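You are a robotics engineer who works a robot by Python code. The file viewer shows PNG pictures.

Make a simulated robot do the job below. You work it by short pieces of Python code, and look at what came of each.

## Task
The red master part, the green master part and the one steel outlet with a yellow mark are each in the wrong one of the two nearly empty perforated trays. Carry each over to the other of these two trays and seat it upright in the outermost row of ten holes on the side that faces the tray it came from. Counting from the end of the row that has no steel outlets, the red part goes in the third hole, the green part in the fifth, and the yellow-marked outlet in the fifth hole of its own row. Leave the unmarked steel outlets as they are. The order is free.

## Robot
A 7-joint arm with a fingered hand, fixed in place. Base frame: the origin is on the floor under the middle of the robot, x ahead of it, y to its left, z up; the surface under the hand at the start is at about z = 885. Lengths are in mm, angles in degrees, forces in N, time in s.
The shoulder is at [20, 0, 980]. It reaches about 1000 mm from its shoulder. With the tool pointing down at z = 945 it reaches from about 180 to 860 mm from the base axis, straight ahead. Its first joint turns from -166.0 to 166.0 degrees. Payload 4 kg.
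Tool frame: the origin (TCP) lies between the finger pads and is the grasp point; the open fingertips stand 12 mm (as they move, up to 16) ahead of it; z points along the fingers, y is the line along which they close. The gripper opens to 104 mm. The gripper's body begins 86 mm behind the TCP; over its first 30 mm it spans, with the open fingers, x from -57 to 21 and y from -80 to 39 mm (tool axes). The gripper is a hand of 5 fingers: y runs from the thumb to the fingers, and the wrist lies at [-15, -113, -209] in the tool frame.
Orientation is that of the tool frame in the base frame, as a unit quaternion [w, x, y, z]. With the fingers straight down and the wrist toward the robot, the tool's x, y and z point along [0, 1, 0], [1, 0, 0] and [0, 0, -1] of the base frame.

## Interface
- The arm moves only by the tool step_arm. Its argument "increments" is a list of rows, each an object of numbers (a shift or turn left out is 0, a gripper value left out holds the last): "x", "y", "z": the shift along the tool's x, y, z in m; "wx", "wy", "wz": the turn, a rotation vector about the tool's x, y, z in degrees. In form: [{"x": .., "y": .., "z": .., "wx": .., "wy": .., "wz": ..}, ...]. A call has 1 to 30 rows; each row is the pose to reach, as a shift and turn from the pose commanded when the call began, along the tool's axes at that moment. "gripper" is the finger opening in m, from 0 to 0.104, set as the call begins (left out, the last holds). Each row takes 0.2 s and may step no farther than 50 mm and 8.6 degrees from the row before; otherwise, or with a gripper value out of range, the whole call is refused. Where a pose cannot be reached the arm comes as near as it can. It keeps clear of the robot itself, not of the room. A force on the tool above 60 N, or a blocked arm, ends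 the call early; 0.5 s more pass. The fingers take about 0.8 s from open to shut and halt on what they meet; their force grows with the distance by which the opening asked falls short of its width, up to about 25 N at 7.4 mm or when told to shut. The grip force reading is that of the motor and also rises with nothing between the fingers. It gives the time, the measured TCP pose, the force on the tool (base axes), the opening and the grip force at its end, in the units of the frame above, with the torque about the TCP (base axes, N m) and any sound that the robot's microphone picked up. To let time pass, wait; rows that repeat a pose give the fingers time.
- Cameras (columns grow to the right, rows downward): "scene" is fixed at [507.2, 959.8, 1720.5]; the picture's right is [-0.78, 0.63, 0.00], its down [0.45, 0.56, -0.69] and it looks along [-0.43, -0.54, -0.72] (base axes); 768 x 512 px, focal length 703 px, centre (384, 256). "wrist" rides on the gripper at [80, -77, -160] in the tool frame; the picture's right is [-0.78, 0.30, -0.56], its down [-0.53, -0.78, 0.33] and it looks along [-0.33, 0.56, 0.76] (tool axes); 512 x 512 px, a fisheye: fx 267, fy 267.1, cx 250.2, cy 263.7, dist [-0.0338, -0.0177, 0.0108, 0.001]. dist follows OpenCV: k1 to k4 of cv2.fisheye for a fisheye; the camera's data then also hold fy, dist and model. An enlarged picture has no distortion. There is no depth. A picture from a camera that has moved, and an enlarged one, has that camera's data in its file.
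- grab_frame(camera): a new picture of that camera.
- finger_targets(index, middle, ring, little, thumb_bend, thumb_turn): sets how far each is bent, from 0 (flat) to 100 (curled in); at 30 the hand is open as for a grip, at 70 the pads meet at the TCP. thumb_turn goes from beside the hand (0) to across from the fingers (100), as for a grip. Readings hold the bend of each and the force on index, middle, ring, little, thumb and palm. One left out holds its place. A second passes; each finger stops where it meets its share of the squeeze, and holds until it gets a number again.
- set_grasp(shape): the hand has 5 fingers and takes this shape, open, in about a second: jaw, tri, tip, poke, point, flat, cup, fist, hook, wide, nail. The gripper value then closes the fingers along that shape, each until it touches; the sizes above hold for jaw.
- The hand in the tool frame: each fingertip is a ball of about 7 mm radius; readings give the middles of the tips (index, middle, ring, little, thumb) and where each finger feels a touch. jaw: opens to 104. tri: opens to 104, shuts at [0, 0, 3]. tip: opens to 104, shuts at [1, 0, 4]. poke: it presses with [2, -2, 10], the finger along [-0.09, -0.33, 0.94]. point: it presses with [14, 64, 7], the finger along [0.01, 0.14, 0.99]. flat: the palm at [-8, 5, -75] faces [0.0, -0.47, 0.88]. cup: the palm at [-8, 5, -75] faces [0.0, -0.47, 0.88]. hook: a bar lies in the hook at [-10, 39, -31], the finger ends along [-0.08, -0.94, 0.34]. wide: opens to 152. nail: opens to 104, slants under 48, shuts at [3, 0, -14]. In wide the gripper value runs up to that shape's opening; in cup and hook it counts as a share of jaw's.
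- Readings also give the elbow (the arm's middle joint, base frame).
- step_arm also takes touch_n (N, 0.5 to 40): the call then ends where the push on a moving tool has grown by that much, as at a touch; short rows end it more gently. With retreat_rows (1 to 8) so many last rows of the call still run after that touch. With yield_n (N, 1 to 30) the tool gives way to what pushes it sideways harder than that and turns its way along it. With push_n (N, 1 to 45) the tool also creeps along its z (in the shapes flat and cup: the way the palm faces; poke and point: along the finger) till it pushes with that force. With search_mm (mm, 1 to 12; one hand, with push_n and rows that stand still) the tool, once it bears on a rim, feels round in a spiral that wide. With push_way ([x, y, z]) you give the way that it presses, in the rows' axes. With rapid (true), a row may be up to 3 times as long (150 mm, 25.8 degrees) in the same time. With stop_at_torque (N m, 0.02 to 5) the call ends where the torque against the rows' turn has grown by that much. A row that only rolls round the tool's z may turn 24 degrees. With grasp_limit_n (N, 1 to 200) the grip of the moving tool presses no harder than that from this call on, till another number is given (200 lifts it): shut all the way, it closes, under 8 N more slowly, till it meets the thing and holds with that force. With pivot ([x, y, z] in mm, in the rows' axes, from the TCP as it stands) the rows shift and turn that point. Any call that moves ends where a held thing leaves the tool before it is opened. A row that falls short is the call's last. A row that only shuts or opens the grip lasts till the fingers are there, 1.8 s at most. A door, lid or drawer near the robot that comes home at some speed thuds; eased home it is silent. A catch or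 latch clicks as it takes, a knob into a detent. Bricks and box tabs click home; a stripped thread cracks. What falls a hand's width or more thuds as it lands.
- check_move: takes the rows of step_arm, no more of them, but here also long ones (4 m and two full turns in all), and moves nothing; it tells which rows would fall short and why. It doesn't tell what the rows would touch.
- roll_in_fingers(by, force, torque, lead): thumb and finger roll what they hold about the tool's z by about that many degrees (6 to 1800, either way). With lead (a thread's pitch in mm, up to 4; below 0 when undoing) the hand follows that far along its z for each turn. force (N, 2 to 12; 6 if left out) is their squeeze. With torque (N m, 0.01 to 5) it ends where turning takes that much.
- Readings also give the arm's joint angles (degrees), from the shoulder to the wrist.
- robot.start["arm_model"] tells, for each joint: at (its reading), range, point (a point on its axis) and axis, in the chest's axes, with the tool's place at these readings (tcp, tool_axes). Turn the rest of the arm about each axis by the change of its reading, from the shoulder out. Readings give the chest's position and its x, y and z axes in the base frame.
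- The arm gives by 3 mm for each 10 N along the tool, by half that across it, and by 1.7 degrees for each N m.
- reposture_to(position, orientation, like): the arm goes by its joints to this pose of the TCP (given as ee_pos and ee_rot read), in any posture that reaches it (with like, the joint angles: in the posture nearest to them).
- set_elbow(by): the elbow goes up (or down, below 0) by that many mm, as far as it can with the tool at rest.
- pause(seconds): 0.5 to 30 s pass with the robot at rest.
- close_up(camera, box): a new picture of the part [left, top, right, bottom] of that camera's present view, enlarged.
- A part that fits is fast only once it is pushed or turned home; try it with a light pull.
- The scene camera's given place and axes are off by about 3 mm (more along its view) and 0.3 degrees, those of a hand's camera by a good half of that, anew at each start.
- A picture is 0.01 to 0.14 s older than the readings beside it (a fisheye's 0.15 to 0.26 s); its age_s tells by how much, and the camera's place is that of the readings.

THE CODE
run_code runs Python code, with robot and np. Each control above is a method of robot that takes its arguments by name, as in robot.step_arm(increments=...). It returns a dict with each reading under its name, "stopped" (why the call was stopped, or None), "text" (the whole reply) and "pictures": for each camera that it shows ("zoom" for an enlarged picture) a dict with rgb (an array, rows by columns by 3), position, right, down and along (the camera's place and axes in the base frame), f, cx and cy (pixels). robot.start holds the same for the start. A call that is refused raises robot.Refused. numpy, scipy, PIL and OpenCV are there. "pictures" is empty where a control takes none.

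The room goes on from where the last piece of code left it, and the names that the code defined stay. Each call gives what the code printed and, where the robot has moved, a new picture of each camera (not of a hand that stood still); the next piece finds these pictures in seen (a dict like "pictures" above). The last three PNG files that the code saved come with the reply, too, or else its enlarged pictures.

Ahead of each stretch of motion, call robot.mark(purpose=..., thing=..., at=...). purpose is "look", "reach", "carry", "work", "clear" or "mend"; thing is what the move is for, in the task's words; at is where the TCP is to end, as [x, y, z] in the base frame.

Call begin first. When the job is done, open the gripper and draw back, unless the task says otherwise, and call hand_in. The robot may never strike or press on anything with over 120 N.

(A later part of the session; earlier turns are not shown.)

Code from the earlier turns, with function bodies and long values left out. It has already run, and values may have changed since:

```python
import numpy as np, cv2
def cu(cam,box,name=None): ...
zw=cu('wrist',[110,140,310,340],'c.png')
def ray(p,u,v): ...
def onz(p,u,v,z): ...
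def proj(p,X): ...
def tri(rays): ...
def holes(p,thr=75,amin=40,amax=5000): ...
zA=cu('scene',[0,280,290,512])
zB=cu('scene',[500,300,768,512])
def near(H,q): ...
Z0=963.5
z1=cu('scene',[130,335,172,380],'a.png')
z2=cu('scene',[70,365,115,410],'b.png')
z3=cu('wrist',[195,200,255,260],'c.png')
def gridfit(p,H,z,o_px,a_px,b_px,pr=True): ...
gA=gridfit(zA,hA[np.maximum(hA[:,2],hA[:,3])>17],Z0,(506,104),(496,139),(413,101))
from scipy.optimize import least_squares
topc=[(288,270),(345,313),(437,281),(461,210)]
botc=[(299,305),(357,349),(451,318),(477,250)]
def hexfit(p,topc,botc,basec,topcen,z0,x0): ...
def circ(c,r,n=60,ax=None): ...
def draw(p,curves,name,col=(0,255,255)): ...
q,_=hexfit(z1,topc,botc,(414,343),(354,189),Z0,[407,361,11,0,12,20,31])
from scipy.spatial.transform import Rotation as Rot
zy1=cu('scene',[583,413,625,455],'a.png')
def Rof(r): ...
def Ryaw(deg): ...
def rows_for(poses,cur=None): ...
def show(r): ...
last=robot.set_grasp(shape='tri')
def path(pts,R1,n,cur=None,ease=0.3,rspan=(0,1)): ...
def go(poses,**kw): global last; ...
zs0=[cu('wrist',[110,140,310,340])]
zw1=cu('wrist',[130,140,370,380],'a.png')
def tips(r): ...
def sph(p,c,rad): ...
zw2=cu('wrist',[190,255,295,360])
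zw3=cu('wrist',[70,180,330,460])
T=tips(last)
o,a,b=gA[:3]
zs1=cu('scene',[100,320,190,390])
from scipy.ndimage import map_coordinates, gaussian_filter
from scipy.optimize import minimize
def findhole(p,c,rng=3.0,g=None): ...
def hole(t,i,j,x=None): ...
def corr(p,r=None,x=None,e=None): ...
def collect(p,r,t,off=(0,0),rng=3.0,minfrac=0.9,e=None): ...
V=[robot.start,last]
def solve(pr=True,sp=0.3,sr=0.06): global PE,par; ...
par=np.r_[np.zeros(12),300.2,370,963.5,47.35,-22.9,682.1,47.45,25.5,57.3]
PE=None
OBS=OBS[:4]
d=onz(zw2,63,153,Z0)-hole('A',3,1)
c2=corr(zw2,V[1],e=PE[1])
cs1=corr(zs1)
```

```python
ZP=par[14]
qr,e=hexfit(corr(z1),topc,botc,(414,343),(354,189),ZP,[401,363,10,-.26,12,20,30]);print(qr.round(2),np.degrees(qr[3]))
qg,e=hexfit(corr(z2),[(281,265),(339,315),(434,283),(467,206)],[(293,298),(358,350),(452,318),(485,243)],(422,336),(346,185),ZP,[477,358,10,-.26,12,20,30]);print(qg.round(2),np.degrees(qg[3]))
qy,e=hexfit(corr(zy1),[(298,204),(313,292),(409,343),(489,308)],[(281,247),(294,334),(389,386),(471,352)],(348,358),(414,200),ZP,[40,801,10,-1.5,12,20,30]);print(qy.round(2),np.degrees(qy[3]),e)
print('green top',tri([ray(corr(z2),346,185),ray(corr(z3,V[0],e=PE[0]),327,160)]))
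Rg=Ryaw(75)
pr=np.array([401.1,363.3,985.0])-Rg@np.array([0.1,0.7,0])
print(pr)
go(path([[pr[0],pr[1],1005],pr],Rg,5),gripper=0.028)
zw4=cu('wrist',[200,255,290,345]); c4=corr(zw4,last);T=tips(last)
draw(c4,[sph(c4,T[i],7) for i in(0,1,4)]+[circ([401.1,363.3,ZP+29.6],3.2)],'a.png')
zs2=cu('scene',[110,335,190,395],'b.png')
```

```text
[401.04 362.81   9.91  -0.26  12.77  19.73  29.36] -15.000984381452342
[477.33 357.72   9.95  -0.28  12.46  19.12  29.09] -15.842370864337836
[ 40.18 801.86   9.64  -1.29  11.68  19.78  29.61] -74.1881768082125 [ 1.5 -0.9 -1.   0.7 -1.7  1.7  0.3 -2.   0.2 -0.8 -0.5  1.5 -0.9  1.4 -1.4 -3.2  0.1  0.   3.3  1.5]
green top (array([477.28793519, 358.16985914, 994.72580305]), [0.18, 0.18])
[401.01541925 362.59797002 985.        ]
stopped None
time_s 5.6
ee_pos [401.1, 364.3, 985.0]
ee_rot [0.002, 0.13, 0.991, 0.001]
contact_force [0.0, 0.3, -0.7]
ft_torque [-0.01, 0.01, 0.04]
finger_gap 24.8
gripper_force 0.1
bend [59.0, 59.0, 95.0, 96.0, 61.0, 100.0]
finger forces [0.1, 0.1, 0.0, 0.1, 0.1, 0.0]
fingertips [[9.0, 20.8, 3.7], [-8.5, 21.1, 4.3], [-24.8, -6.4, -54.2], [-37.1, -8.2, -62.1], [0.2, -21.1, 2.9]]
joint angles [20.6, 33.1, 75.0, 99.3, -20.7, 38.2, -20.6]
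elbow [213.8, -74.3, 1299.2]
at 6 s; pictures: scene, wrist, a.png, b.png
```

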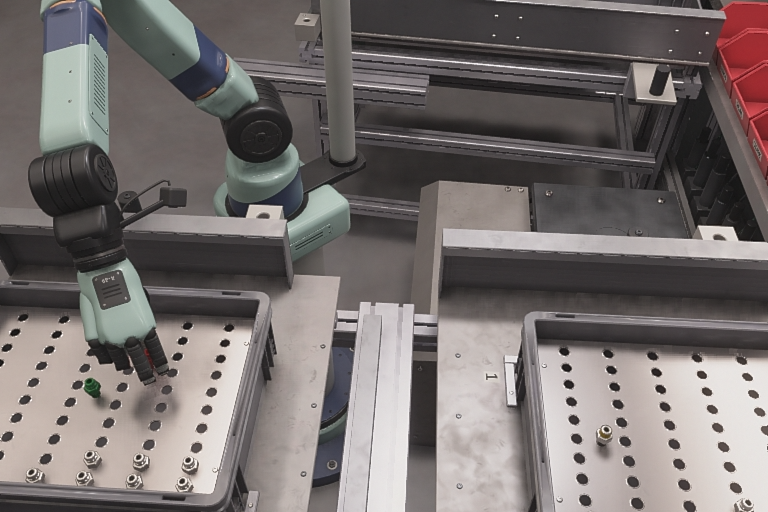

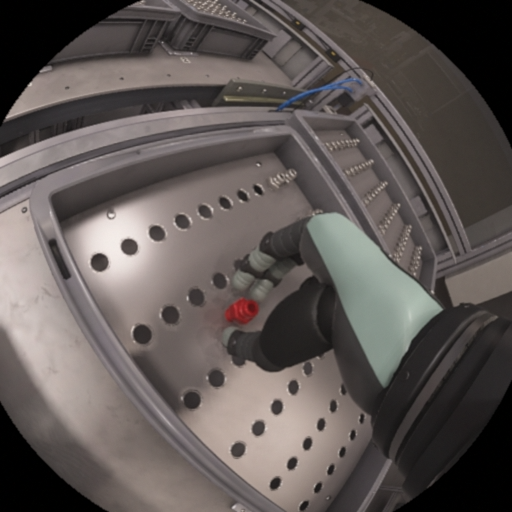

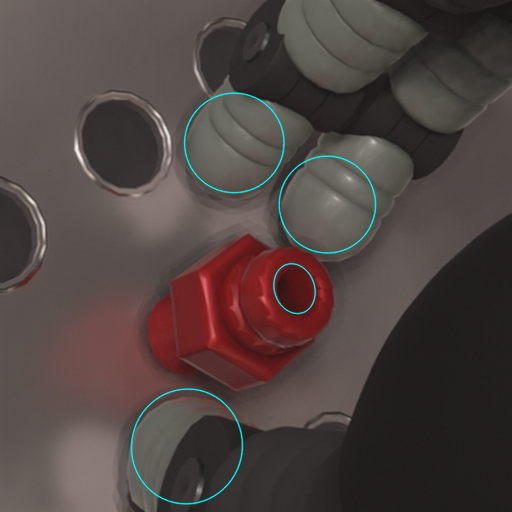

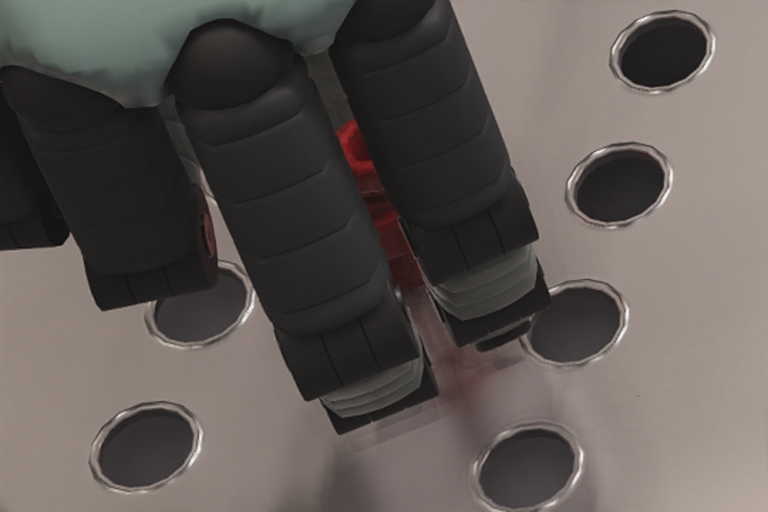

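```python
def intool(X,r=None):
    r=r or last; return Rof(r).T@(np.array(X)-np.array(r['ee_pos']))
def addview(pics,t,rng=2.0):
    V.append(last)
    for p in pics:
        ob=collect(p,last,t,rng=rng);OBS.append((p,len(V)-1,ob))
        if ob: print(len(ob),np.mean([o[4] for o in ob],0).round(2),np.std([o[4] for o in ob],0).round(2))
addview([cu('wrist',[70,180,330,460]),cu('wrist',[120,200,280,360])],'A'); solve()
X=np.array([401.05,363.1,981.6]); d=intool(X); print(d)
last=robot.step_arm(increments=[dict(x=float(d[0]-0.1)/1000,y=float(d[1]-0.6)/1000)]); show(last); d=intool(X);print(d)
if abs(d[1]-0.6)<0.9 and abs(d[0])<1.2:
    last=robot.step_arm(increments=[{}],gripper=0.0,grasp_limit_n=12); show(last); print(last['text'])
zw5=cu('wrist',[205,265,280,340],'a.png')
```

```text
25 [-0.01 -0.36] [0.51 0.22]
9 [-0.23 -0.32] [0.07 0.13]
scene [-0.89  3.26  0.98 -0.17  0.14 -0.31] 
wrist [-1.4  -0.96  0.31  0.11 -0.1  -0.01] [0.61 0.59 1.56 0.05 0.05 0.14] 
grid [294.17 371.56 965.92  47.1  -27.69 685.78  47.1   25.55  57.34] [0.48 0.44 1.73 0.14 1.01 1.04 0.15 0.06 0.13] 
pose err
 [[-0.02 -0.01 -0.14  0.    0.01  0.  ]
 [-0.14 -0.23  0.35 -0.02 -0.04  0.06]
 [ 0.17  0.22 -0.19  0.02  0.03 -0.06]] 
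med res 0.05670442192011649
[-0.24859638 -1.18080774  3.39799837]
stopped None
time_s 6.1
ee_pos [400.2, 363.7, 984.6]
ee_rot [0.002, 0.13, 0.991, 0.001]
contact_force [-0.4, 0.2, 0.3]
ft_torque [0.02, 0.0, -0.01]
finger_gap 24.8
gripper_force 0.1
bend [59.0, 59.0, 95.0, 96.0, 61.0, 100.0]
finger forces [0.0, 0.0, 0.0, 0.1, 0.1, 0.0]
fingertips [[9.0, 20.8, 3.7], [-8.5, 21.1, 4.3], [-24.8, -6.4, -54.2], [-37.1, -8.2, -62.1], [0.2, -21.1, 2.9]]
joint angles [20.9, 33.1, 75.2, 99.5, -20.6, 38.2, -20.7]
elbow [214.3, -73.3, 1299.8]
[-0.96486607 -0.36798193  3.00268592]
at 6 s; pictures: scene, wrist, a.png
```

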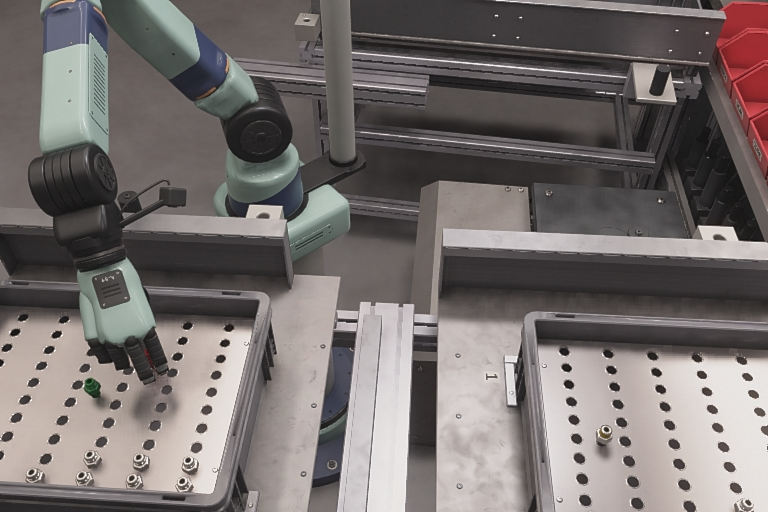

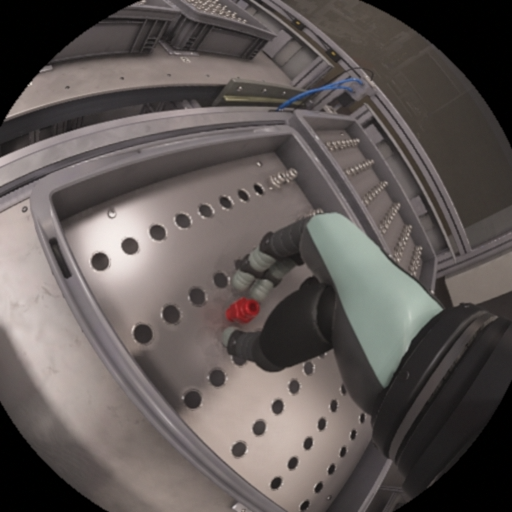

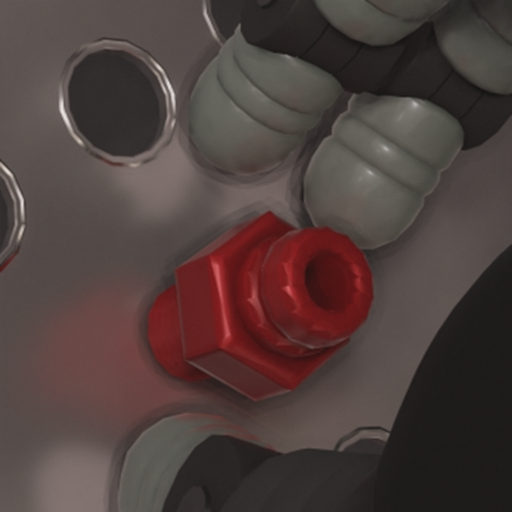

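```python
addview([cu('wrist',[70,180,330,460]),cu('wrist',[120,200,280,360])],'A'); solve()
def truepose(vi=-1):
    r=V[vi];e=PE[vi]; return np.array(r['ee_pos'])+e[:3], Rot.from_rotvec(e[3:],degrees=True).as_matrix()@Rof(r)
Xt,e=tri([ray(corr(z1),354,189),ray(corr(zw2,V[1],e=PE[1]),176,267),ray(corr(z3,V[0],e=PE[0]),207,359),ray(corr(zw5,last,e=PE[-1]),333,281)]);print(Xt,e,Xt[2]-par[14])
p,R=truepose();print(R.T@(Xt-[0,0,13.2]-p))
def model(base,ph,ax=None,Rm=None):
    Rm=np.eye(3) if Rm is None else Rm
    hx=lambda h:np.array([[9.82*np.cos(ph+k*np.pi/3),9.82*np.sin(ph+k*np.pi/3),h] for k in range(7)])
    cs=[circ([0,0,0.3],5.75),circ([0,0,29.5],3.2),circ([0,0,28],6.3),hx(12.5),hx(19.8)]
    return [np.array(base)+c@Rm.T for c in cs]
c5=corr(zw5,last,e=PE[-1]);T=p+np.array(last['fingertips'])@R.T
draw(c5,model([Xt[0],Xt[1],par[14]],np.radians(-15))+[sph(c5,T[i],7) for i in(0,1,4)],'a.png')
```

```text
25 [ 0.21 -0.71] [0.11 0.35]
8 [ 0.35 -0.42] [0.1  0.16]
scene [-0.74  2.78  0.94 -0.16  0.14 -0.33] 
wrist [-1.37 -0.79  0.33  0.1  -0.12 -0.02] [0.59 0.55 1.56 0.04 0.04 0.14] 
grid [294.3  371.53 966.2   47.08 -27.28 685.7   47.09  25.54  57.31] [0.46 0.42 1.69 0.14 0.97 1.03 0.15 0.05 0.12] 
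pose err
 [[-0.02 -0.01 -0.14  0.01  0.01 -0.03]
 [-0.09 -0.47  0.49 -0.03 -0.03  0.03]
 [ 0.23 -0.02 -0.03  0.02  0.04 -0.09]
 [-0.1   0.5  -0.23  0.01 -0.03  0.11]] 
med res 0.060705859922279615
[401.34153151 363.17772143 996.08500214] [0.18, 0.26, 0.3, 0.71] 29.88159019174452
[-1.45494213 -0.67724632  1.48660006]
at 6 s; pictures: a.png
```

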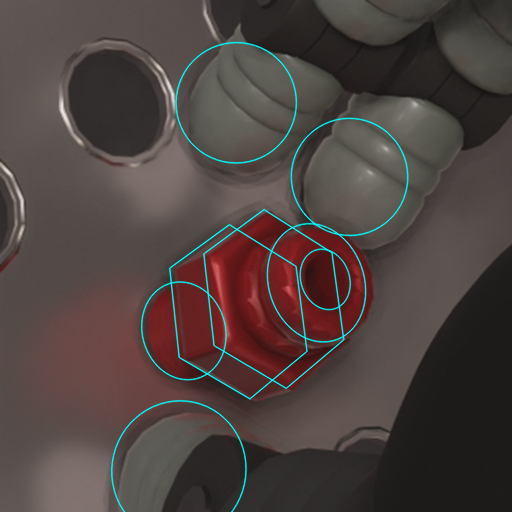

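```python
zw6=cu('wrist',[205,265,280,340])
g=robot.grab_frame(camera='wrist'); print(g.keys(), g['text'])
for p_ in(zw5,OBS[-1][0],zw6,g['pictures']['wrist'],seen['wrist']): print(p_['position'],p_['along'],p_['age_s'])
print(last['ee_pos'],np.array(last['ee_pos'])+Rof(last)@[80,-77,-160])
c6=corr(zw6,last,e=PE[-1])
draw(c6,model([Xt[0],Xt[1],par[14]],np.radians(-15))+[sph(c6,T[i],7) for i in(0,1,4)]+[circ(hole('A',i,j),6.75) for i in range(8) for j in range(4)],'a.png')
```

```text
dict_keys(['stopped', 'text', 'taken', 'pictures']) taken
[ 302.8  307.7 1144.8] [ 0.4697  0.4521 -0.7582] 0.179
[ 302.8  307.7 1144.8] [ 0.4697  0.4521 -0.7582] 0.179
[ 302.8  307.7 1144.8] [ 0.4697  0.4521 -0.7582] 0.179
[ 302.8  307.7 1144.8] [ 0.4697  0.4521 -0.7582] 0.179
[ 302.8  307.7 1144.8] [ 0.4697  0.4521 -0.7582] 0.179
[400.2, 363.7, 984.6] [ 302.37120961  309.70528136 1144.10892805]
at 6 s; pictures: a.png
```

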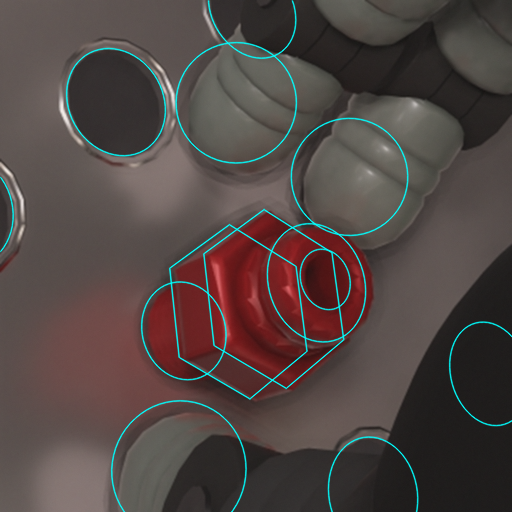

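```python
for vi,p_ in((0,robot.start['pictures']['wrist']),(1,zw1),(2,zw4),(3,zw5)):
    r=V[vi];R=Rof(r)
    print(vi,(R.T@(p_['position']-r['ee_pos'])).round(2),(R.T@p_['along']).round(4),(R.T@p_['right']).round(4), r['ee_pos'],r['joint angles'])
am=robot.start['arm_model']
def fk(j):
    Rr=np.eye(3);t=np.zeros(3)
    for k in range(7):
        ax=np.array(am['axis'][k]);pt=np.array(am['point'][k])
        Q=Rot.from_rotvec(ax/np.linalg.norm(ax)*(j[k]-am['at'][k]),degrees=True).as_matrix()
        t=t+Rr@(pt-Q@pt);Rr=Rr@Q
    return Rr@np.array(am['tcp'])+t+[0.3,-0.1,979.1], Rr@np.array(am['tool_axes']).T
for r in V: print(fk(r['joint angles'])[0].round(1),r['ee_pos'],Rot.from_matrix(fk(r['joint angles'])[1]@Rof(r).T).as_rotvec(degrees=True).round(2))
for p_,vi,ob in OBS:
    if ob:
        pc=corr(p_,None if vi is None else V[vi],None,None if vi is None else PE[vi])
        e=proj(pc,np.array([hole(t,i,j) for t,i,j,_,_ in ob]))-np.array([o[3] for o in ob]); print(vi,len(ob),e.mean(0).round(2),e.std(0).round(2),p_['f'])
zs3=cu('scene',[125,335,185,390],'a.png')
```

```text
0 [  80.53  -80.37 -160.6 ] [-0.3344  0.5555  0.7613] [-0.7752  0.2972 -0.5574] [215.9, 375.7, 1207.2] [32.7, -35.2, 66.9, 82.7, 10.0, 80.8, 40.0]
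1 [  81.09  -77.22 -162.03] [-0.3346  0.5562  0.7607] [-0.7759  0.2955 -0.5574] [405.1, 361.0, 1016.9] [21.9, 32.2, 77.5, 95.6, -19.3, 43.5, -21.0]
2 [  80.2   -79.23 -160.4 ] [-0.3343  0.5583  0.7592] [-0.7746  0.2962 -0.5588] [401.1, 364.3, 985.0] [20.6, 33.1, 75.0, 99.3, -20.7, 38.2, -20.6]
3 [  79.07  -78.83 -160.69] [-0.3344  0.556   0.7608] [-0.7771  0.2942 -0.5565] [400.2, 363.7, 984.6] [20.9, 33.1, 75.2, 99.5, -20.6, 38.2, -20.7]
[ 215.1  375.1 1205.2] [215.9, 375.7, 1207.2] [-0.04  0.06  0.1 ]
[ 406.1  361.2 1016. ] [405.1, 361.0, 1016.9] [ 0.11  0.02 -0.06]
[402.6 363.2 984.2] [401.1, 364.3, 985.0] [ 0.07 -0.03 -0.03]
[401.8 362.  983.8] [400.2, 363.7, 984.6] [ 0.07  0.06 -0.  ]
None 41 [0. 0.] [0.05 0.04] 1552.2
None 38 [ 0. -0.] [0.05 0.05] 1698.7
0 37 [ 0.06 -0.  ] [0.08 0.07] 565.6
0 38 [-0.06  0.01] [0.08 0.08] 565.6
1 15 [-0.07 -0.02] [0.14 0.08] 477.0
1 3 [-0.3  -0.16] [0.11 0.1 ] 1218.2
1 35 [0.15 0.07] [0.13 0.11] 308.0
2 25 [0.1  0.07] [0.19 0.13] 308.0
2 9 [-0.11 -0.06] [0.31 0.11] 742.7
3 25 [0.12 0.03] [0.14 0.14] 308.0
3 8 [-0.17 -0.04] [0.36 0.17] 742.7
at 6 s; pictures: a.png
```

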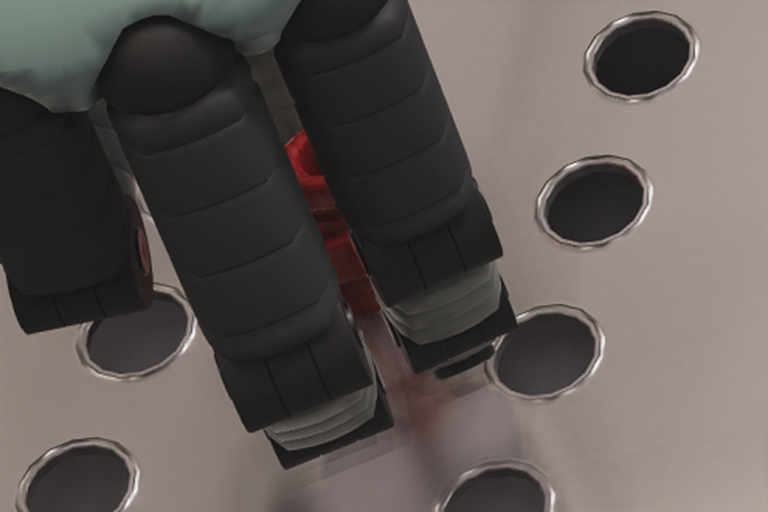

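```python
def ray(p,u,v):
    x=(u+.5-p['cx'])/p['f']; y=(v+.5-p['cy'])/p['f']
    d=p['right']*x+p['down']*y+p['along']
    return np.array(p['position'],float), d/np.linalg.norm(d)
def proj(p,X):
    X=np.atleast_2d(X)-p['position']
    c=np.stack([X@p['right'],X@p['down'],X@p['along']],1)
    return np.stack([p['cx']-.5+p['f']*c[:,0]/c[:,2],p['cy']-.5+p['f']*c[:,1]/c[:,2]],1)
solve(sp=0.7,sr=0.1)
for p_,vi,ob in OBS:
    if ob:
        pc=corr(p_,None if vi is None else V[vi],None,None if vi is None else PE[vi])
        e=proj(pc,np.array([hole(t,i,j) for t,i,j,_,_ in ob]))-np.array([o[3] for o in ob]); print(vi,len(ob),e.mean(0).round(2),e.std(0).round(2),p_['f'])
Xt,e=tri([ray(corr(z1),354,189),ray(corr(zw2,V[1],e=PE[1]),176,267),ray(corr(z3,V[0],e=PE[0]),207,359),ray(corr(zw4,V[2],e=PE[2]),297,288),ray(corr(zw5,last,e=PE[-1]),333,281)]);print(Xt,e,Xt[2]-par[14])
for vi,p_ in((0,robot.start['pictures']['wrist']),(1,zw1),(2,zw4),(3,zw5)):
    r=V[vi];pc=corr(p_,r,e=PE[vi]);R=Rof(r)
    print(vi,(R.T@(pc['position']-r['ee_pos'])).round(2), (R.T@(pc['position']-fk(r['joint angles'])[0])).round(2))
c6=corr(zw6,last,e=PE[-1])
draw(c6,model([Xt[0],Xt[1],par[14]],np.radians(-15))+[circ(hole('A',i,j),6.75) for i in range(8) for j in range(4)],'a.png')
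c4=corr(zw4,V[2],e=PE[2])
draw(c4,model([Xt[0],Xt[1],par[14]],np.radians(-15))+[circ(hole('A',i,j),6.75) for i in range(8) for j in range(4)],'b.png')
```

```text
scene [-0.74  2.27  0.93 -0.17  0.14 -0.34] 
wrist [-1.16 -0.63  0.24  0.07 -0.06 -0.03] [0.81 0.86 1.58 0.06 0.06 0.14] 
grid [294.22 371.73 966.57  47.06 -27.07 685.71  47.07  25.52  57.28] [0.73 0.75 1.9  0.15 1.39 1.28 0.15 0.08 0.18] 
pose err
 [[-0.1  -0.05 -0.48  0.    0.01 -0.02]
 [-0.08 -0.53  0.63 -0.01 -0.02  0.04]
 [ 0.28 -0.02  0.02 -0.    0.06 -0.1 ]
 [-0.06  0.52 -0.18  0.01 -0.05  0.11]] 
med res 0.05710918084999958
None 41 [0. 0.] [0.05 0.04] 1552.2
None 38 [-0. -0.] [0.05 0.05] 1698.7
0 37 [ 0.06 -0.  ] [0.08 0.07] 565.6
0 38 [-0.06  0.  ] [0.08 0.08] 565.6
1 15 [-0.13 -0.06] [0.13 0.06] 477.0
1 3 [0.26 0.42] [0.12 0.08] 1218.2
1 35 [ 0.01 -0.08] [0.1 0.1] 308.0
2 25 [-0.03 -0.07] [0.12 0.14] 308.0
2 9 [0.04 0.08] [0.31 0.11] 742.7
3 25 [-0.02 -0.09] [0.1  0.13] 308.0
3 8 [0.05 0.11] [0.35 0.16] 742.7
[401.08265367 363.45926864 996.56552846] [0.28, 0.36, 0.53, 0.14, 0.6] 29.99882764766369
0 [  79.33  -81.05 -159.89] [  79.95  -80.2  -161.93]
1 [  79.88  -78.43 -162.38] [  80.78  -78.83 -163.3 ]
2 [  78.75  -79.63 -160.28] [  80.44  -78.92 -161.12]
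3 [  78.07  -79.18 -160.18] [  80.06  -77.98 -161.03]
at 6 s; pictures: a.png, b.png
```

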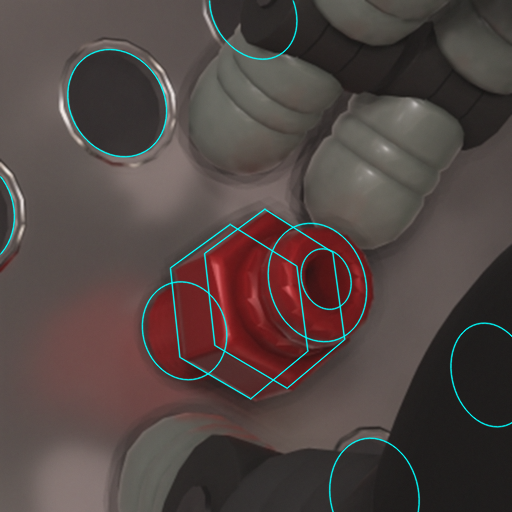

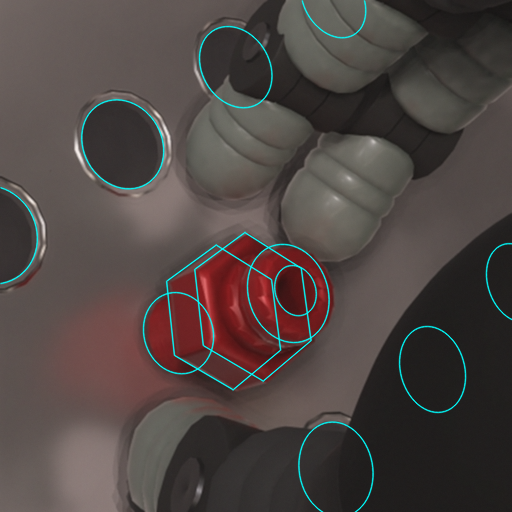

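```python
VP=[robot.start['pictures']['wrist'],zw1,zw4,zw5]   # a picture with the camera's own axes for each view
def camT(vi):
    pc=corr(VP[vi],V[vi],e=PE[vi]); M=np.c_[pc['right'],pc['down'],pc['along']]
    return pc['position'],Rot.from_matrix(M).as_matrix()
def mount():
    ts=[];Rs=[]
    for vi in range(len(V)):
        c,M=camT(vi);R=Rof(V[vi]);ts.append(M.T@(np.array(V[vi]['ee_pos'])-c));Rs.append(M.T@R)
    return np.mean(ts,0),Rot.from_matrix(Rs).mean().as_matrix(),np.array(ts)
MT,MR,ts=mount();print(MT,(ts-MT).round(2),-MR.T@MT)
def truepose(vi=-1):
    c,M=camT(vi); return c+M@MT, M@MR
for vi in range(4):
    p,R=truepose(vi);print(vi,p.round(2),V[vi]['ee_pos'],fk(V[vi]['joint angles'])[0].round(1),R[:,2].round(4))
p,R=truepose();c6=corr(zw6,last,e=PE[-1])
Xr=onz(c6,333,281,par[14]+29.7);print(Xr,R.T@(Xr-[0,0,13.4]-p))
T=p+np.array(last['fingertips'])@R.T;print(T[:,2]-par[14])
draw(c6,model([Xr[0],Xr[1],par[14]],np.radians(-15))+[sph(c6,T[i],7) for i in(0,1,4)],'a.png')
p1,R1=truepose(1);T1=p1+np.array(V[1]['fingertips'])@R1.T
c2=corr(zw2,V[1],e=PE[1]);draw(c2,[sph(c2,T1[i],7) for i in(0,1,4)],'b.png')
cs1=corr(zs1);im=cs1['rgb'];cs1=dict(cs1,rgb=np.clip((im/255.)**0.6*255,0,255).astype(np.uint8));draw(cs1,[sph(cs1,T1[i],7) for i in(0,1,4)],'c.png')
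```

```text
[ -4.79997612  33.79825161 192.94542384] [[ 1.24 -1.5   0.37]
 [-0.63  1.87  0.96]
 [-0.1  -0.13 -0.4 ]
 [-0.51 -0.24 -0.93]] [  79.0088164   -79.57182563 -160.68363221]
0 [ 214.16  375.99 1206.3 ] [215.9, 375.7, 1207.2] [ 215.1  375.1 1205.2] [-0.0004  0.001  -1.    ]
1 [ 404.58  362.3  1018.6 ] [405.1, 361.0, 1016.9] [ 406.1  361.2 1016. ] [-0.0026 -0.006  -1.    ]
2 [401.41 364.38 984.71] [401.1, 364.3, 985.0] [402.6 363.2 984.2] [ 0.0046  0.0028 -1.    ]
3 [401.14 363.95 984.1 ] [400.2, 363.7, 984.6] [401.8 362.  983.8] [ 0.0038  0.0022 -1.    ]
[401.88011632 363.33648088 996.26670081] [-0.87157519 -0.4041677   1.23276987]
[13.86882845 13.32312956 71.78650264 79.71831764 14.56496905]
at 6 s; pictures: a.png, b.png, c.png
```

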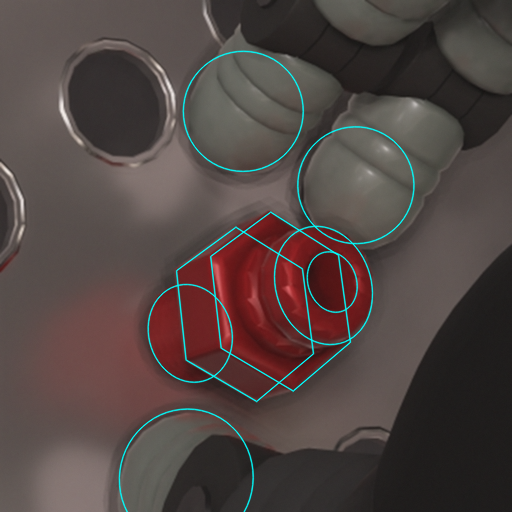

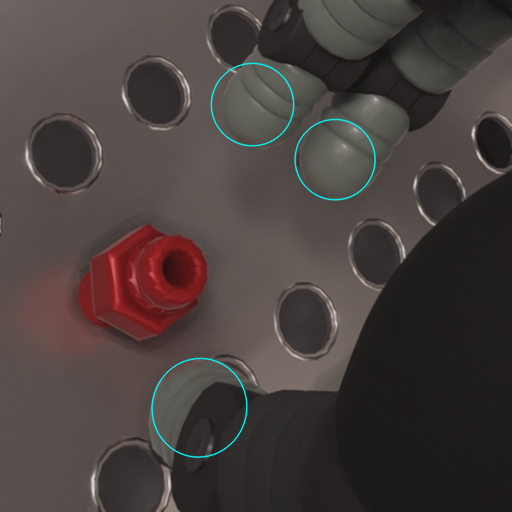

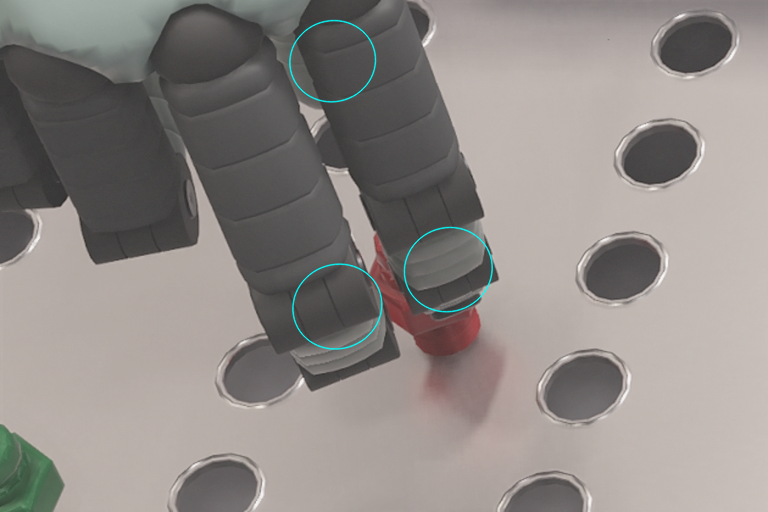

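```python
def newview(t,rng=2.5,resolve=True,boxes=([70,180,330,460],[120,200,280,360],[130,290,290,450])):
    global MT,MR
    VP.append(robot.grab_frame(camera='wrist')['pictures']['wrist'])
    addview([cu('wrist',list(b)) for b in boxes],t,rng)
    solve(pr=False,sp=0.7,sr=0.1); MT,MR,_=mount()
    p,R=truepose();print('true tool',p.round(2),'axis',R[:,2].round(4),'yaw',np.degrees(np.arctan2(R[1,1],R[0,1])).round(2),'plate',par[14].round(2),'pe',PE[-1].round(2))
    return p,R
last=robot.step_arm(increments=[dict(x=-0.0009,y=-0.0010,z=-0.0025)]); show(last)
p,R=newview('A')
zw7=cu('wrist',[205,265,280,340]);c7=corr(zw7,last,e=PE[-1])
Xr[2]=par[14]+16.3; d=R.T@(Xr-p);print(d)
draw(c7,model([Xr[0],Xr[1],par[14]],np.radians(-15)),'a.png')
if abs(d[1]-0.5)<1.0 and abs(d[0])<1.0 and 2<d[2]<5.5:
    last=robot.step_arm(increments=[{}],gripper=0.0,grasp_limit_n=12); show(last); print(last['text'])
    zw8=cu('wrist',[205,265,280,340],'b.png')
```

```text
stopped None
time_s 6.7
ee_pos [402.4, 359.9, 987.1]
ee_rot [0.002, 0.13, 0.991, 0.001]
contact_force [0.2, 0.5, 0.8]
ft_torque [0.01, -0.02, 0.01]
finger_gap 24.8
gripper_force 0.0
bend [59.0, 59.0, 95.0, 96.0, 61.0, 100.0]
finger forces [0.1, 0.0, 0.0, 0.1, 0.0, 0.0]
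fingertips [[9.0, 20.8, 3.7], [-8.5, 21.1, 4.3], [-24.8, -6.4, -54.2], [-37.1, -8.2, -62.1], [0.2, -21.1, 2.9]]
joint angles [21.5, 33.0, 75.6, 99.5, -20.4, 38.5, -21.0]
elbow [209.5, -78.0, 1301.2]
25 [ 0.66 -0.73] [0.46 0.57]
8 [ 0.18 -0.26] [0.11 0.27]
8 [ 0.65 -0.88] [0.33 0.19]
true tool [401.52 361.2  985.56] axis [ 0.0037  0.002  -1.    ] yaw 75.02 plate 967.03 pe [ 0.07  0.66 -0.95  0.02 -0.03 -0.01]
[0.20569526 2.14776607 2.22985509]
at 7 s; pictures: scene, wrist, a.png
```

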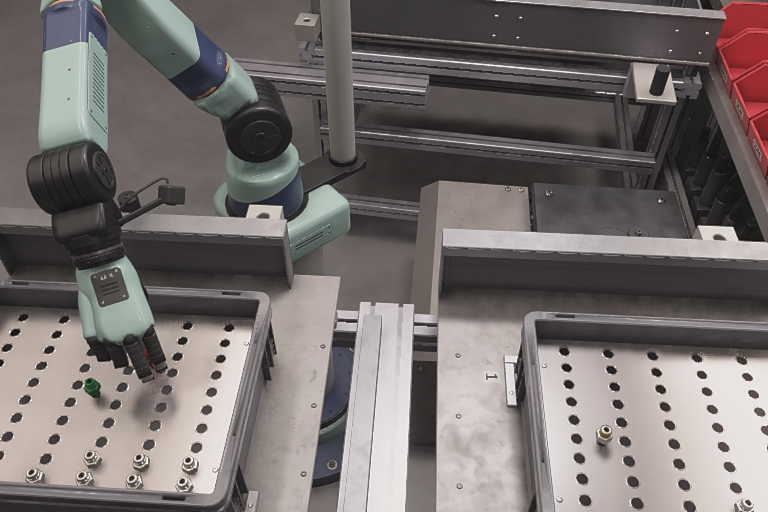

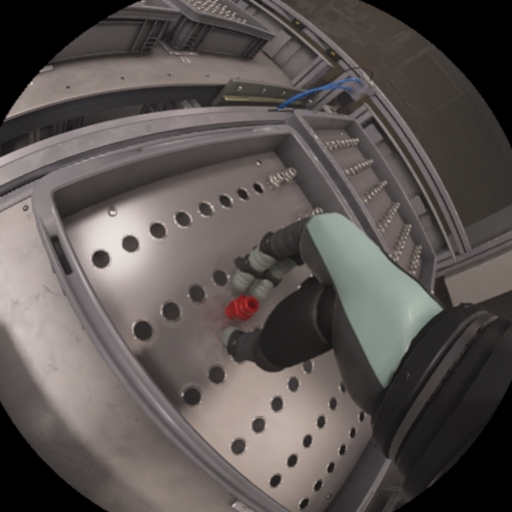

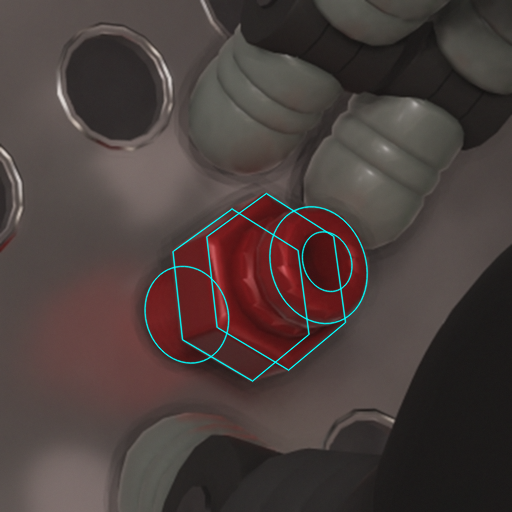

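```python
print(fk(last['joint angles'])[0])
last=robot.pause(seconds=0.5); show(last)
p,R=newview('A')
zw7=cu('wrist',[205,265,280,340]);c7=corr(zw7,last,e=PE[-1])
Xr=onz(corr(zw6,V[3],e=PE[3]),333,281,par[14]+29.7)
Xr[2]=par[14]+16.3; d=R.T@(Xr-p);print(d)
T=p+np.array(last['fingertips'])@R.T;print(T[:,2]-par[14])
draw(c7,model([Xr[0],Xr[1],par[14]],np.radians(-15))+[sph(c7,T[i],7) for i in(0,1,4)],'a.png')
for vi in range(len(V)):
    p_,R_=truepose(vi);print(vi,p_.round(2),V[vi]['ee_pos'],fk(V[vi]['joint angles'])[0].round(1),R_[:,2].round(4))
```

```text
[402.42899096 359.56844779 985.50916165]
stopped None
time_s 7.2
ee_pos [402.4, 360.1, 987.3]
ee_rot [0.002, 0.13, 0.991, 0.001]
contact_force [-0.2, 0.5, -0.4]
ft_torque [0.01, -0.02, 0.0]
finger_gap 24.8
gripper_force 0.1
bend [59.0, 59.0, 95.0, 96.0, 61.0, 100.0]
finger forces [0.0, 0.0, 0.1, 0.1, 0.0, 0.1]
fingertips [[9.0, 20.8, 3.7], [-8.5, 21.1, 4.3], [-24.8, -6.4, -54.2], [-37.1, -8.2, -62.1], [0.2, -21.1, 2.9]]
joint angles [21.4, 33.0, 75.6, 99.4, -20.4, 38.5, -21.0]
elbow [209.5, -78.0, 1301.2]
24 [-0.29 -0.25] [0.1  0.13]
8 [-0.29 -0.22] [0.08 0.08]
8 [-0.23 -0.16] [0.03 0.06]
true tool [401.77 360.64 986.86] axis [ 0.0038  0.002  -1.    ] yaw 75.03 plate 966.98 pe [ 0.16  0.12  0.11  0.02 -0.02 -0.02]
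[0.53363417 2.5299269  3.58801507]
[16.21479702 15.67032953 74.14059255 82.07369034 16.92021552]
0 [ 214.03  375.52 1206.64] [215.9, 375.7, 1207.2] [ 215.1  375.1 1205.2] [-0.0005  0.0008 -1.    ]
1 [ 404.91  361.81 1019.1 ] [405.1, 361.0, 1016.9] [ 406.1  361.2 1016. ] [-0.0024 -0.0062 -1.    ]
2 [401.74 363.88 985.24] [401.1, 364.3, 985.0] [402.6 363.2 984.2] [ 0.0048  0.0025 -1.    ]
3 [401.47 363.46 984.63] [400.2, 363.7, 984.6] [401.8 362.  983.8] [ 0.004  0.002 -1.   ]
4 [401.64 361.09 985.64] [402.4, 359.9, 987.1] [402.4 359.6 985.5] [ 0.0038  0.0019 -1.    ]
5 [401.77 360.64 986.86] [402.4, 360.1, 987.3] [402.5 360.4 986.2] [ 0.0038  0.002  -1.    ]
at 7 s; pictures: scene, wrist, a.png
```

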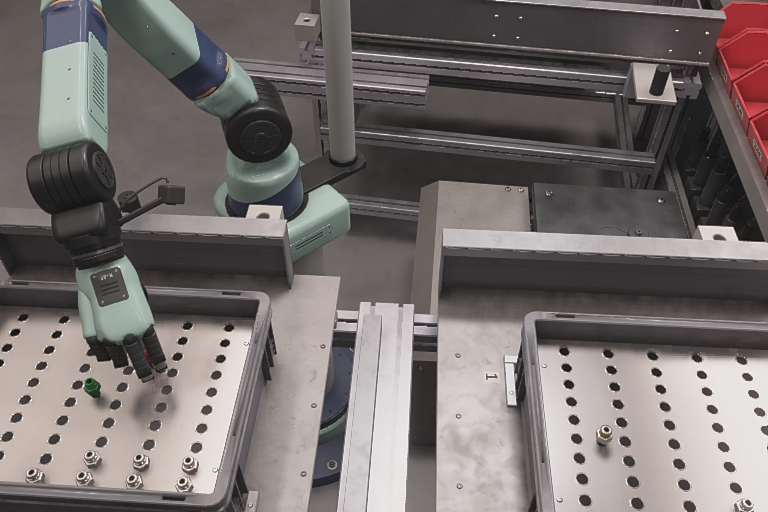

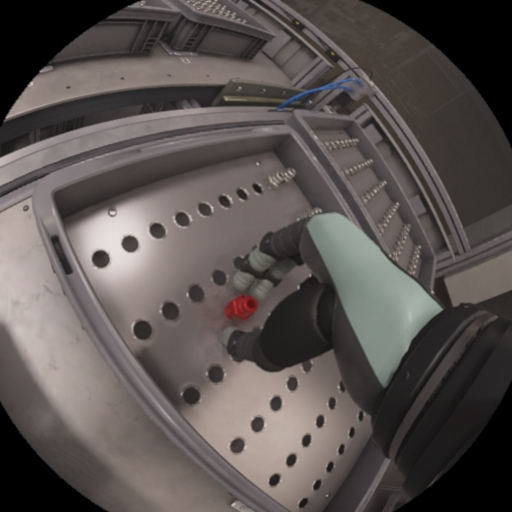

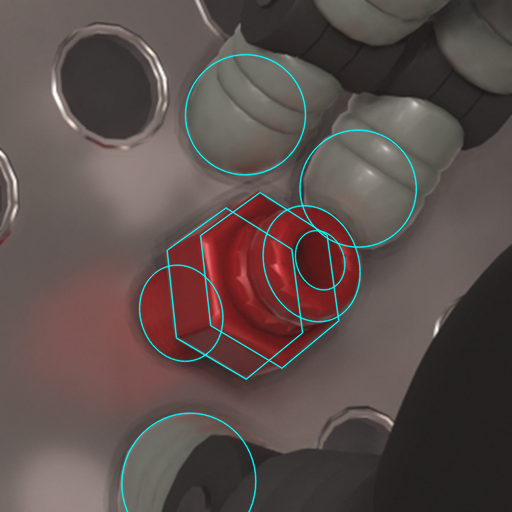

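```python
# drop the two views that were taken before the arm had settled
def dropviews(bad):
    global V,VP,OBS,PE
    keep=[i for i in range(len(V)) if i not in bad];m={o:n for n,o in enumerate(keep)}
    OBS=[(p_,None if vi is None else m[vi],ob) for p_,vi,ob in OBS if vi is None or vi in m]
    V=[V[i] for i in keep];VP=[VP[i] for i in keep];PE=PE[keep]
dropviews([3,4])
last=robot.step_arm(increments=[dict(x=0.0004,y=0.0017)]*2)
last=robot.step_arm(increments=[{}],gripper=0.0,grasp_limit_n=12); show(last); print(last['text'])
zw8=cu('wrist',[205,265,280,340],'b.png')
```

```text
stopped None
time_s 9.3
ee_pos [402.4, 361.9, 986.7]
ee_rot [0.002, 0.13, 0.991, 0.001]
contact_force [-0.1, 1.2, 0.0]
ft_torque [-0.02, -0.01, 0.01]
finger_gap 9.8
gripper_force 9.2
bend [66.0, 67.0, 99.0, 100.0, 66.0, 100.0]
finger forces [5.6, 4.3, 0.1, 0.0, 7.5, 0.0]
fingertips [[8.3, 12.6, 4.4], [-9.1, 11.6, 4.1], [-24.7, -8.4, -60.8], [-36.2, -8.2, -67.4], [-0.3, -12.2, 3.4]]
joint angles [21.1, 33.0, 75.4, 99.3, -20.5, 38.5, -20.8]
elbow [211.4, -72.2, 1298.6]
time_s: 9.3
ee_pos: [402.4, 361.9, 986.7]
ee_rot: [0.002, 0.13, 0.991, 0.001]
contact_force: [-0.1, 1.2, 0.0]
mean force: [0.23, -0.16, 0.2]
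ft_torque: [-0.02, -0.01, 0.01]
finger_gap: 9.8
gripper_force: 9.2
shape: tri
bend: [66.0, 67.0, 99.0, 100.0, 66.0, 100.0]
finger forces: [5.6, 4.3, 0.1, 0.0, 7.5, 0.0]
fingertips: [[8.3, 12.6, 4.4], [-9.1, 11.6, 4.1], [-24.7, -8.4, -60.8], [-36.2, -8.2, -67.4], [-0.3, -12.2, 3.4]]
touch: [[4.9, 10.0, 3.8], [-5.2, 8.8, 4.3], -, -, [0.4, -6.6, 2.8]]
joint angles: [21.1, 33.0, 75.4, 99.3, -20.5, 38.5, -20.8]
elbow: [211.4, -72.2, 1298.6]
joints allow a turn about the tool's z of: [190.0, -120.0]
chest position: [0.3, -0.1, 979.1]
chest axes: [[1.0, 0.0, 0.0], [0.0, 1.0, 0.0], [0.0, 0.0, 1.0]]
at 9 s; pictures: scene, wrist, b.png
```

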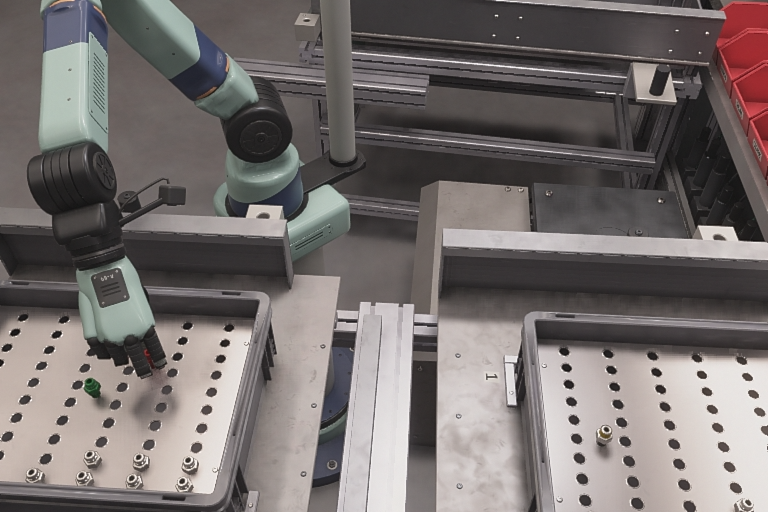

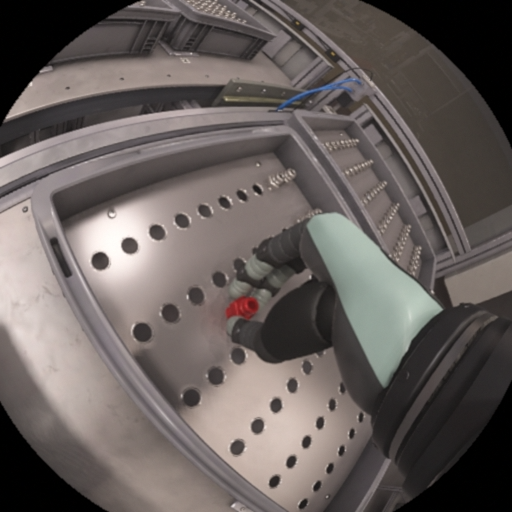

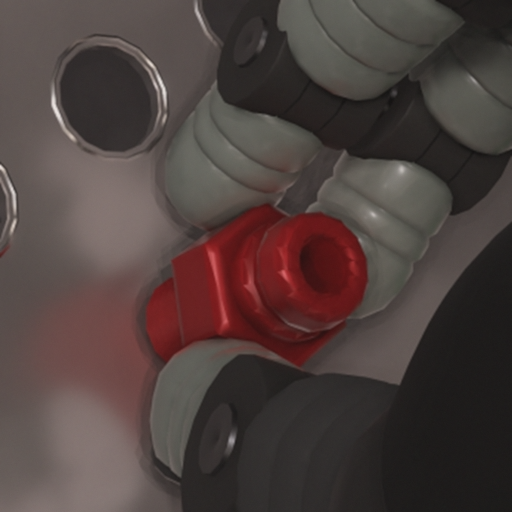

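```python
p,R=newview('A')
def uw(t,X):
    o=hole(t,0,0);u=hole(t,1,0)-o;u/=np.linalg.norm(u);w=np.array([-u[1],u[0],0]);d=np.array(X)-o;return np.array([d@u,d@w,d[2]])
print('B rim inner',uw('B',onz(corr(zB),218,203,1005)),uw('B',onz(corr(zB),235,380,1005)),'A rim inner',uw('A',onz(corr(zA),527,260,1005)))
def partfit(pc,p,R,feats,x0=None):
    "part pose in the tool frame from picked features: list of (model point, pixel)"
    def f(x):
        Q=Rot.from_rotvec(x[3:],degrees=True).as_matrix()
        r=[proj(pc,p+R@(x[:3]+Q@(np.array([m[0],-m[1],16.3-m[2]]))))[0]-px for m,px in feats]
        return np.r_[np.ravel(r)/2,(x[:3]-[0,1,3.7])/[1,1,1],x[3:]/5]
    s=least_squares(f,np.array([0,1,3.7,0,0,0.]));return s.x
def cur(p,R):
    x,y,z,w=Rot.from_matrix(R).as_quat();return dict(ee_pos=list(p),ee_rot=[w,x,y,z])
def go(poses,c,settle=2,**kw):
    global last
    last=robot.step_arm(increments=rows_for(list(poses)+[poses[-1]]*settle,c),**kw); show(last); return last
c8=corr(zw8,last,e=PE[-1])
X8=onz(c8,326,264,par[14]+29.7);print('top in tool',R.T@(X8-p))
draw(c8,model([X8[0],X8[1],par[14]],np.radians(-15)),'a.png')
H3=hole('B',2,0);Rb=Ryaw(87);print(H3)
tgt=H3+[0,0,20+9]-Rb@np.array([0,1.0,0])
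P=path([[p[0],p[1],1150],[tgt[0],tgt[1],1150],tgt],Rb,21,cur=cur(p,R),ease=0.33,rspan=(0.1,0.85))
print(np.round([np.linalg.norm(P[i+1][0]-P[i][0]) for i in range(len(P)-1)]));print(np.round([q_[0] for q_ in P]))
```

```text
26 [-0.5   1.06] [0.12 0.17]
10 [-0.49  1.04] [0.07 0.07]
9 [-0.43  1.13] [0.03 0.1 ]
true tool [401.87 362.47 986.43] axis [ 0.0039  0.0023 -1.    ] yaw 75.04 plate 966.6 pe [ 0.27 -0.6  -0.06 -0.04 -0.01 -0.02]
B rim inner [ 79.04056952 -44.48441553  38.39693067] [175.21204627 -45.44249378  38.39693067] A rim inner [131.94847571  46.69950848  38.39693067]
top in tool [ 0.20986939  2.19532276 -9.86812654]
[  7.39543029 722.94821019 966.60306933]
[10. 16. 23. 29. 36. 42. 45. 45. 45. 45. 45. 45. 45. 42. 36. 29. 23. 16. 10.  3.]
[[ 402.  363.  990.]
 [ 401.  363.  999.]
 [ 398.  366. 1015.]
 [ 389.  374. 1034.]
 [ 373.  389. 1054.]
 [ 350.  409. 1072.]
 [ 321.  436. 1088.]
 [ 289.  465. 1099.]
 [ 256.  495. 1106.]
 [ 223.  525. 1110.]
 [ 190.  556. 1110.]
 [ 156.  586. 1108.]
 [ 123.  616. 1102.]
 [  91.  646. 1092.]
 [  61.  673. 1078.]
 [  38.  694. 1061.]
 [  22.  709. 1043.]
 [  12.  718. 1024.]
 [   8.  721. 1009.]
 [   7.  722.  999.]
 [   7.  722.  996.]]
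at 9 s; pictures: a.png
```

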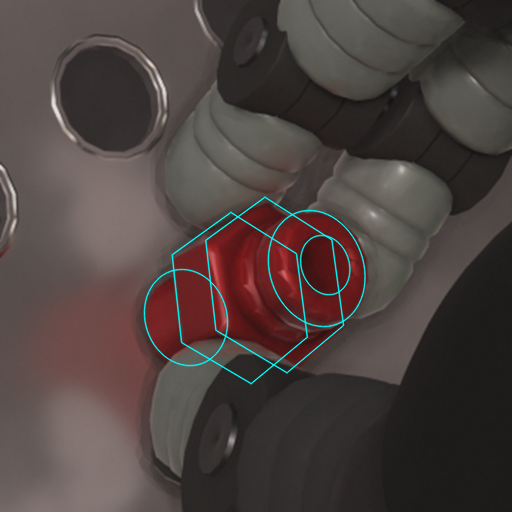

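```python
robot.mark(purpose='carry',thing='red master part',at=[float(v) for v in (H3+[0,0,11]).round(0)])
go(P,cur(p,R))
zb1=cu('wrist',[190,260,280,350],'a.png')
zb2=cu('scene',[520,330,640,420],'b.png')
```

```text
stopped None
time_s 14.0
ee_pos [7.8, 722.7, 999.3]
ee_rot [-0.001, 0.028, 1.0, 0.001]
contact_force [0.5, -0.1, 0.3]
ft_torque [-0.02, 0.0, 0.0]
finger_gap 9.4
gripper_force 8.6
bend [65.0, 66.0, 100.0, 100.0, 67.0, 100.0]
finger forces [7.0, 7.7, 0.0, 0.0, 7.3, 0.0]
fingertips [[9.7, 13.3, 3.5], [-9.1, 11.6, 4.1], [-25.6, -3.7, -66.2], [-37.2, -5.7, -71.5], [0.3, -10.8, 2.5]]
joint angles [-65.5, 45.7, 48.9, 62.8, -49.1, 50.2, 27.6]
elbow [133.7, 247.0, 1244.4]
at 14 s; pictures: scene, wrist, a.png, b.png
```

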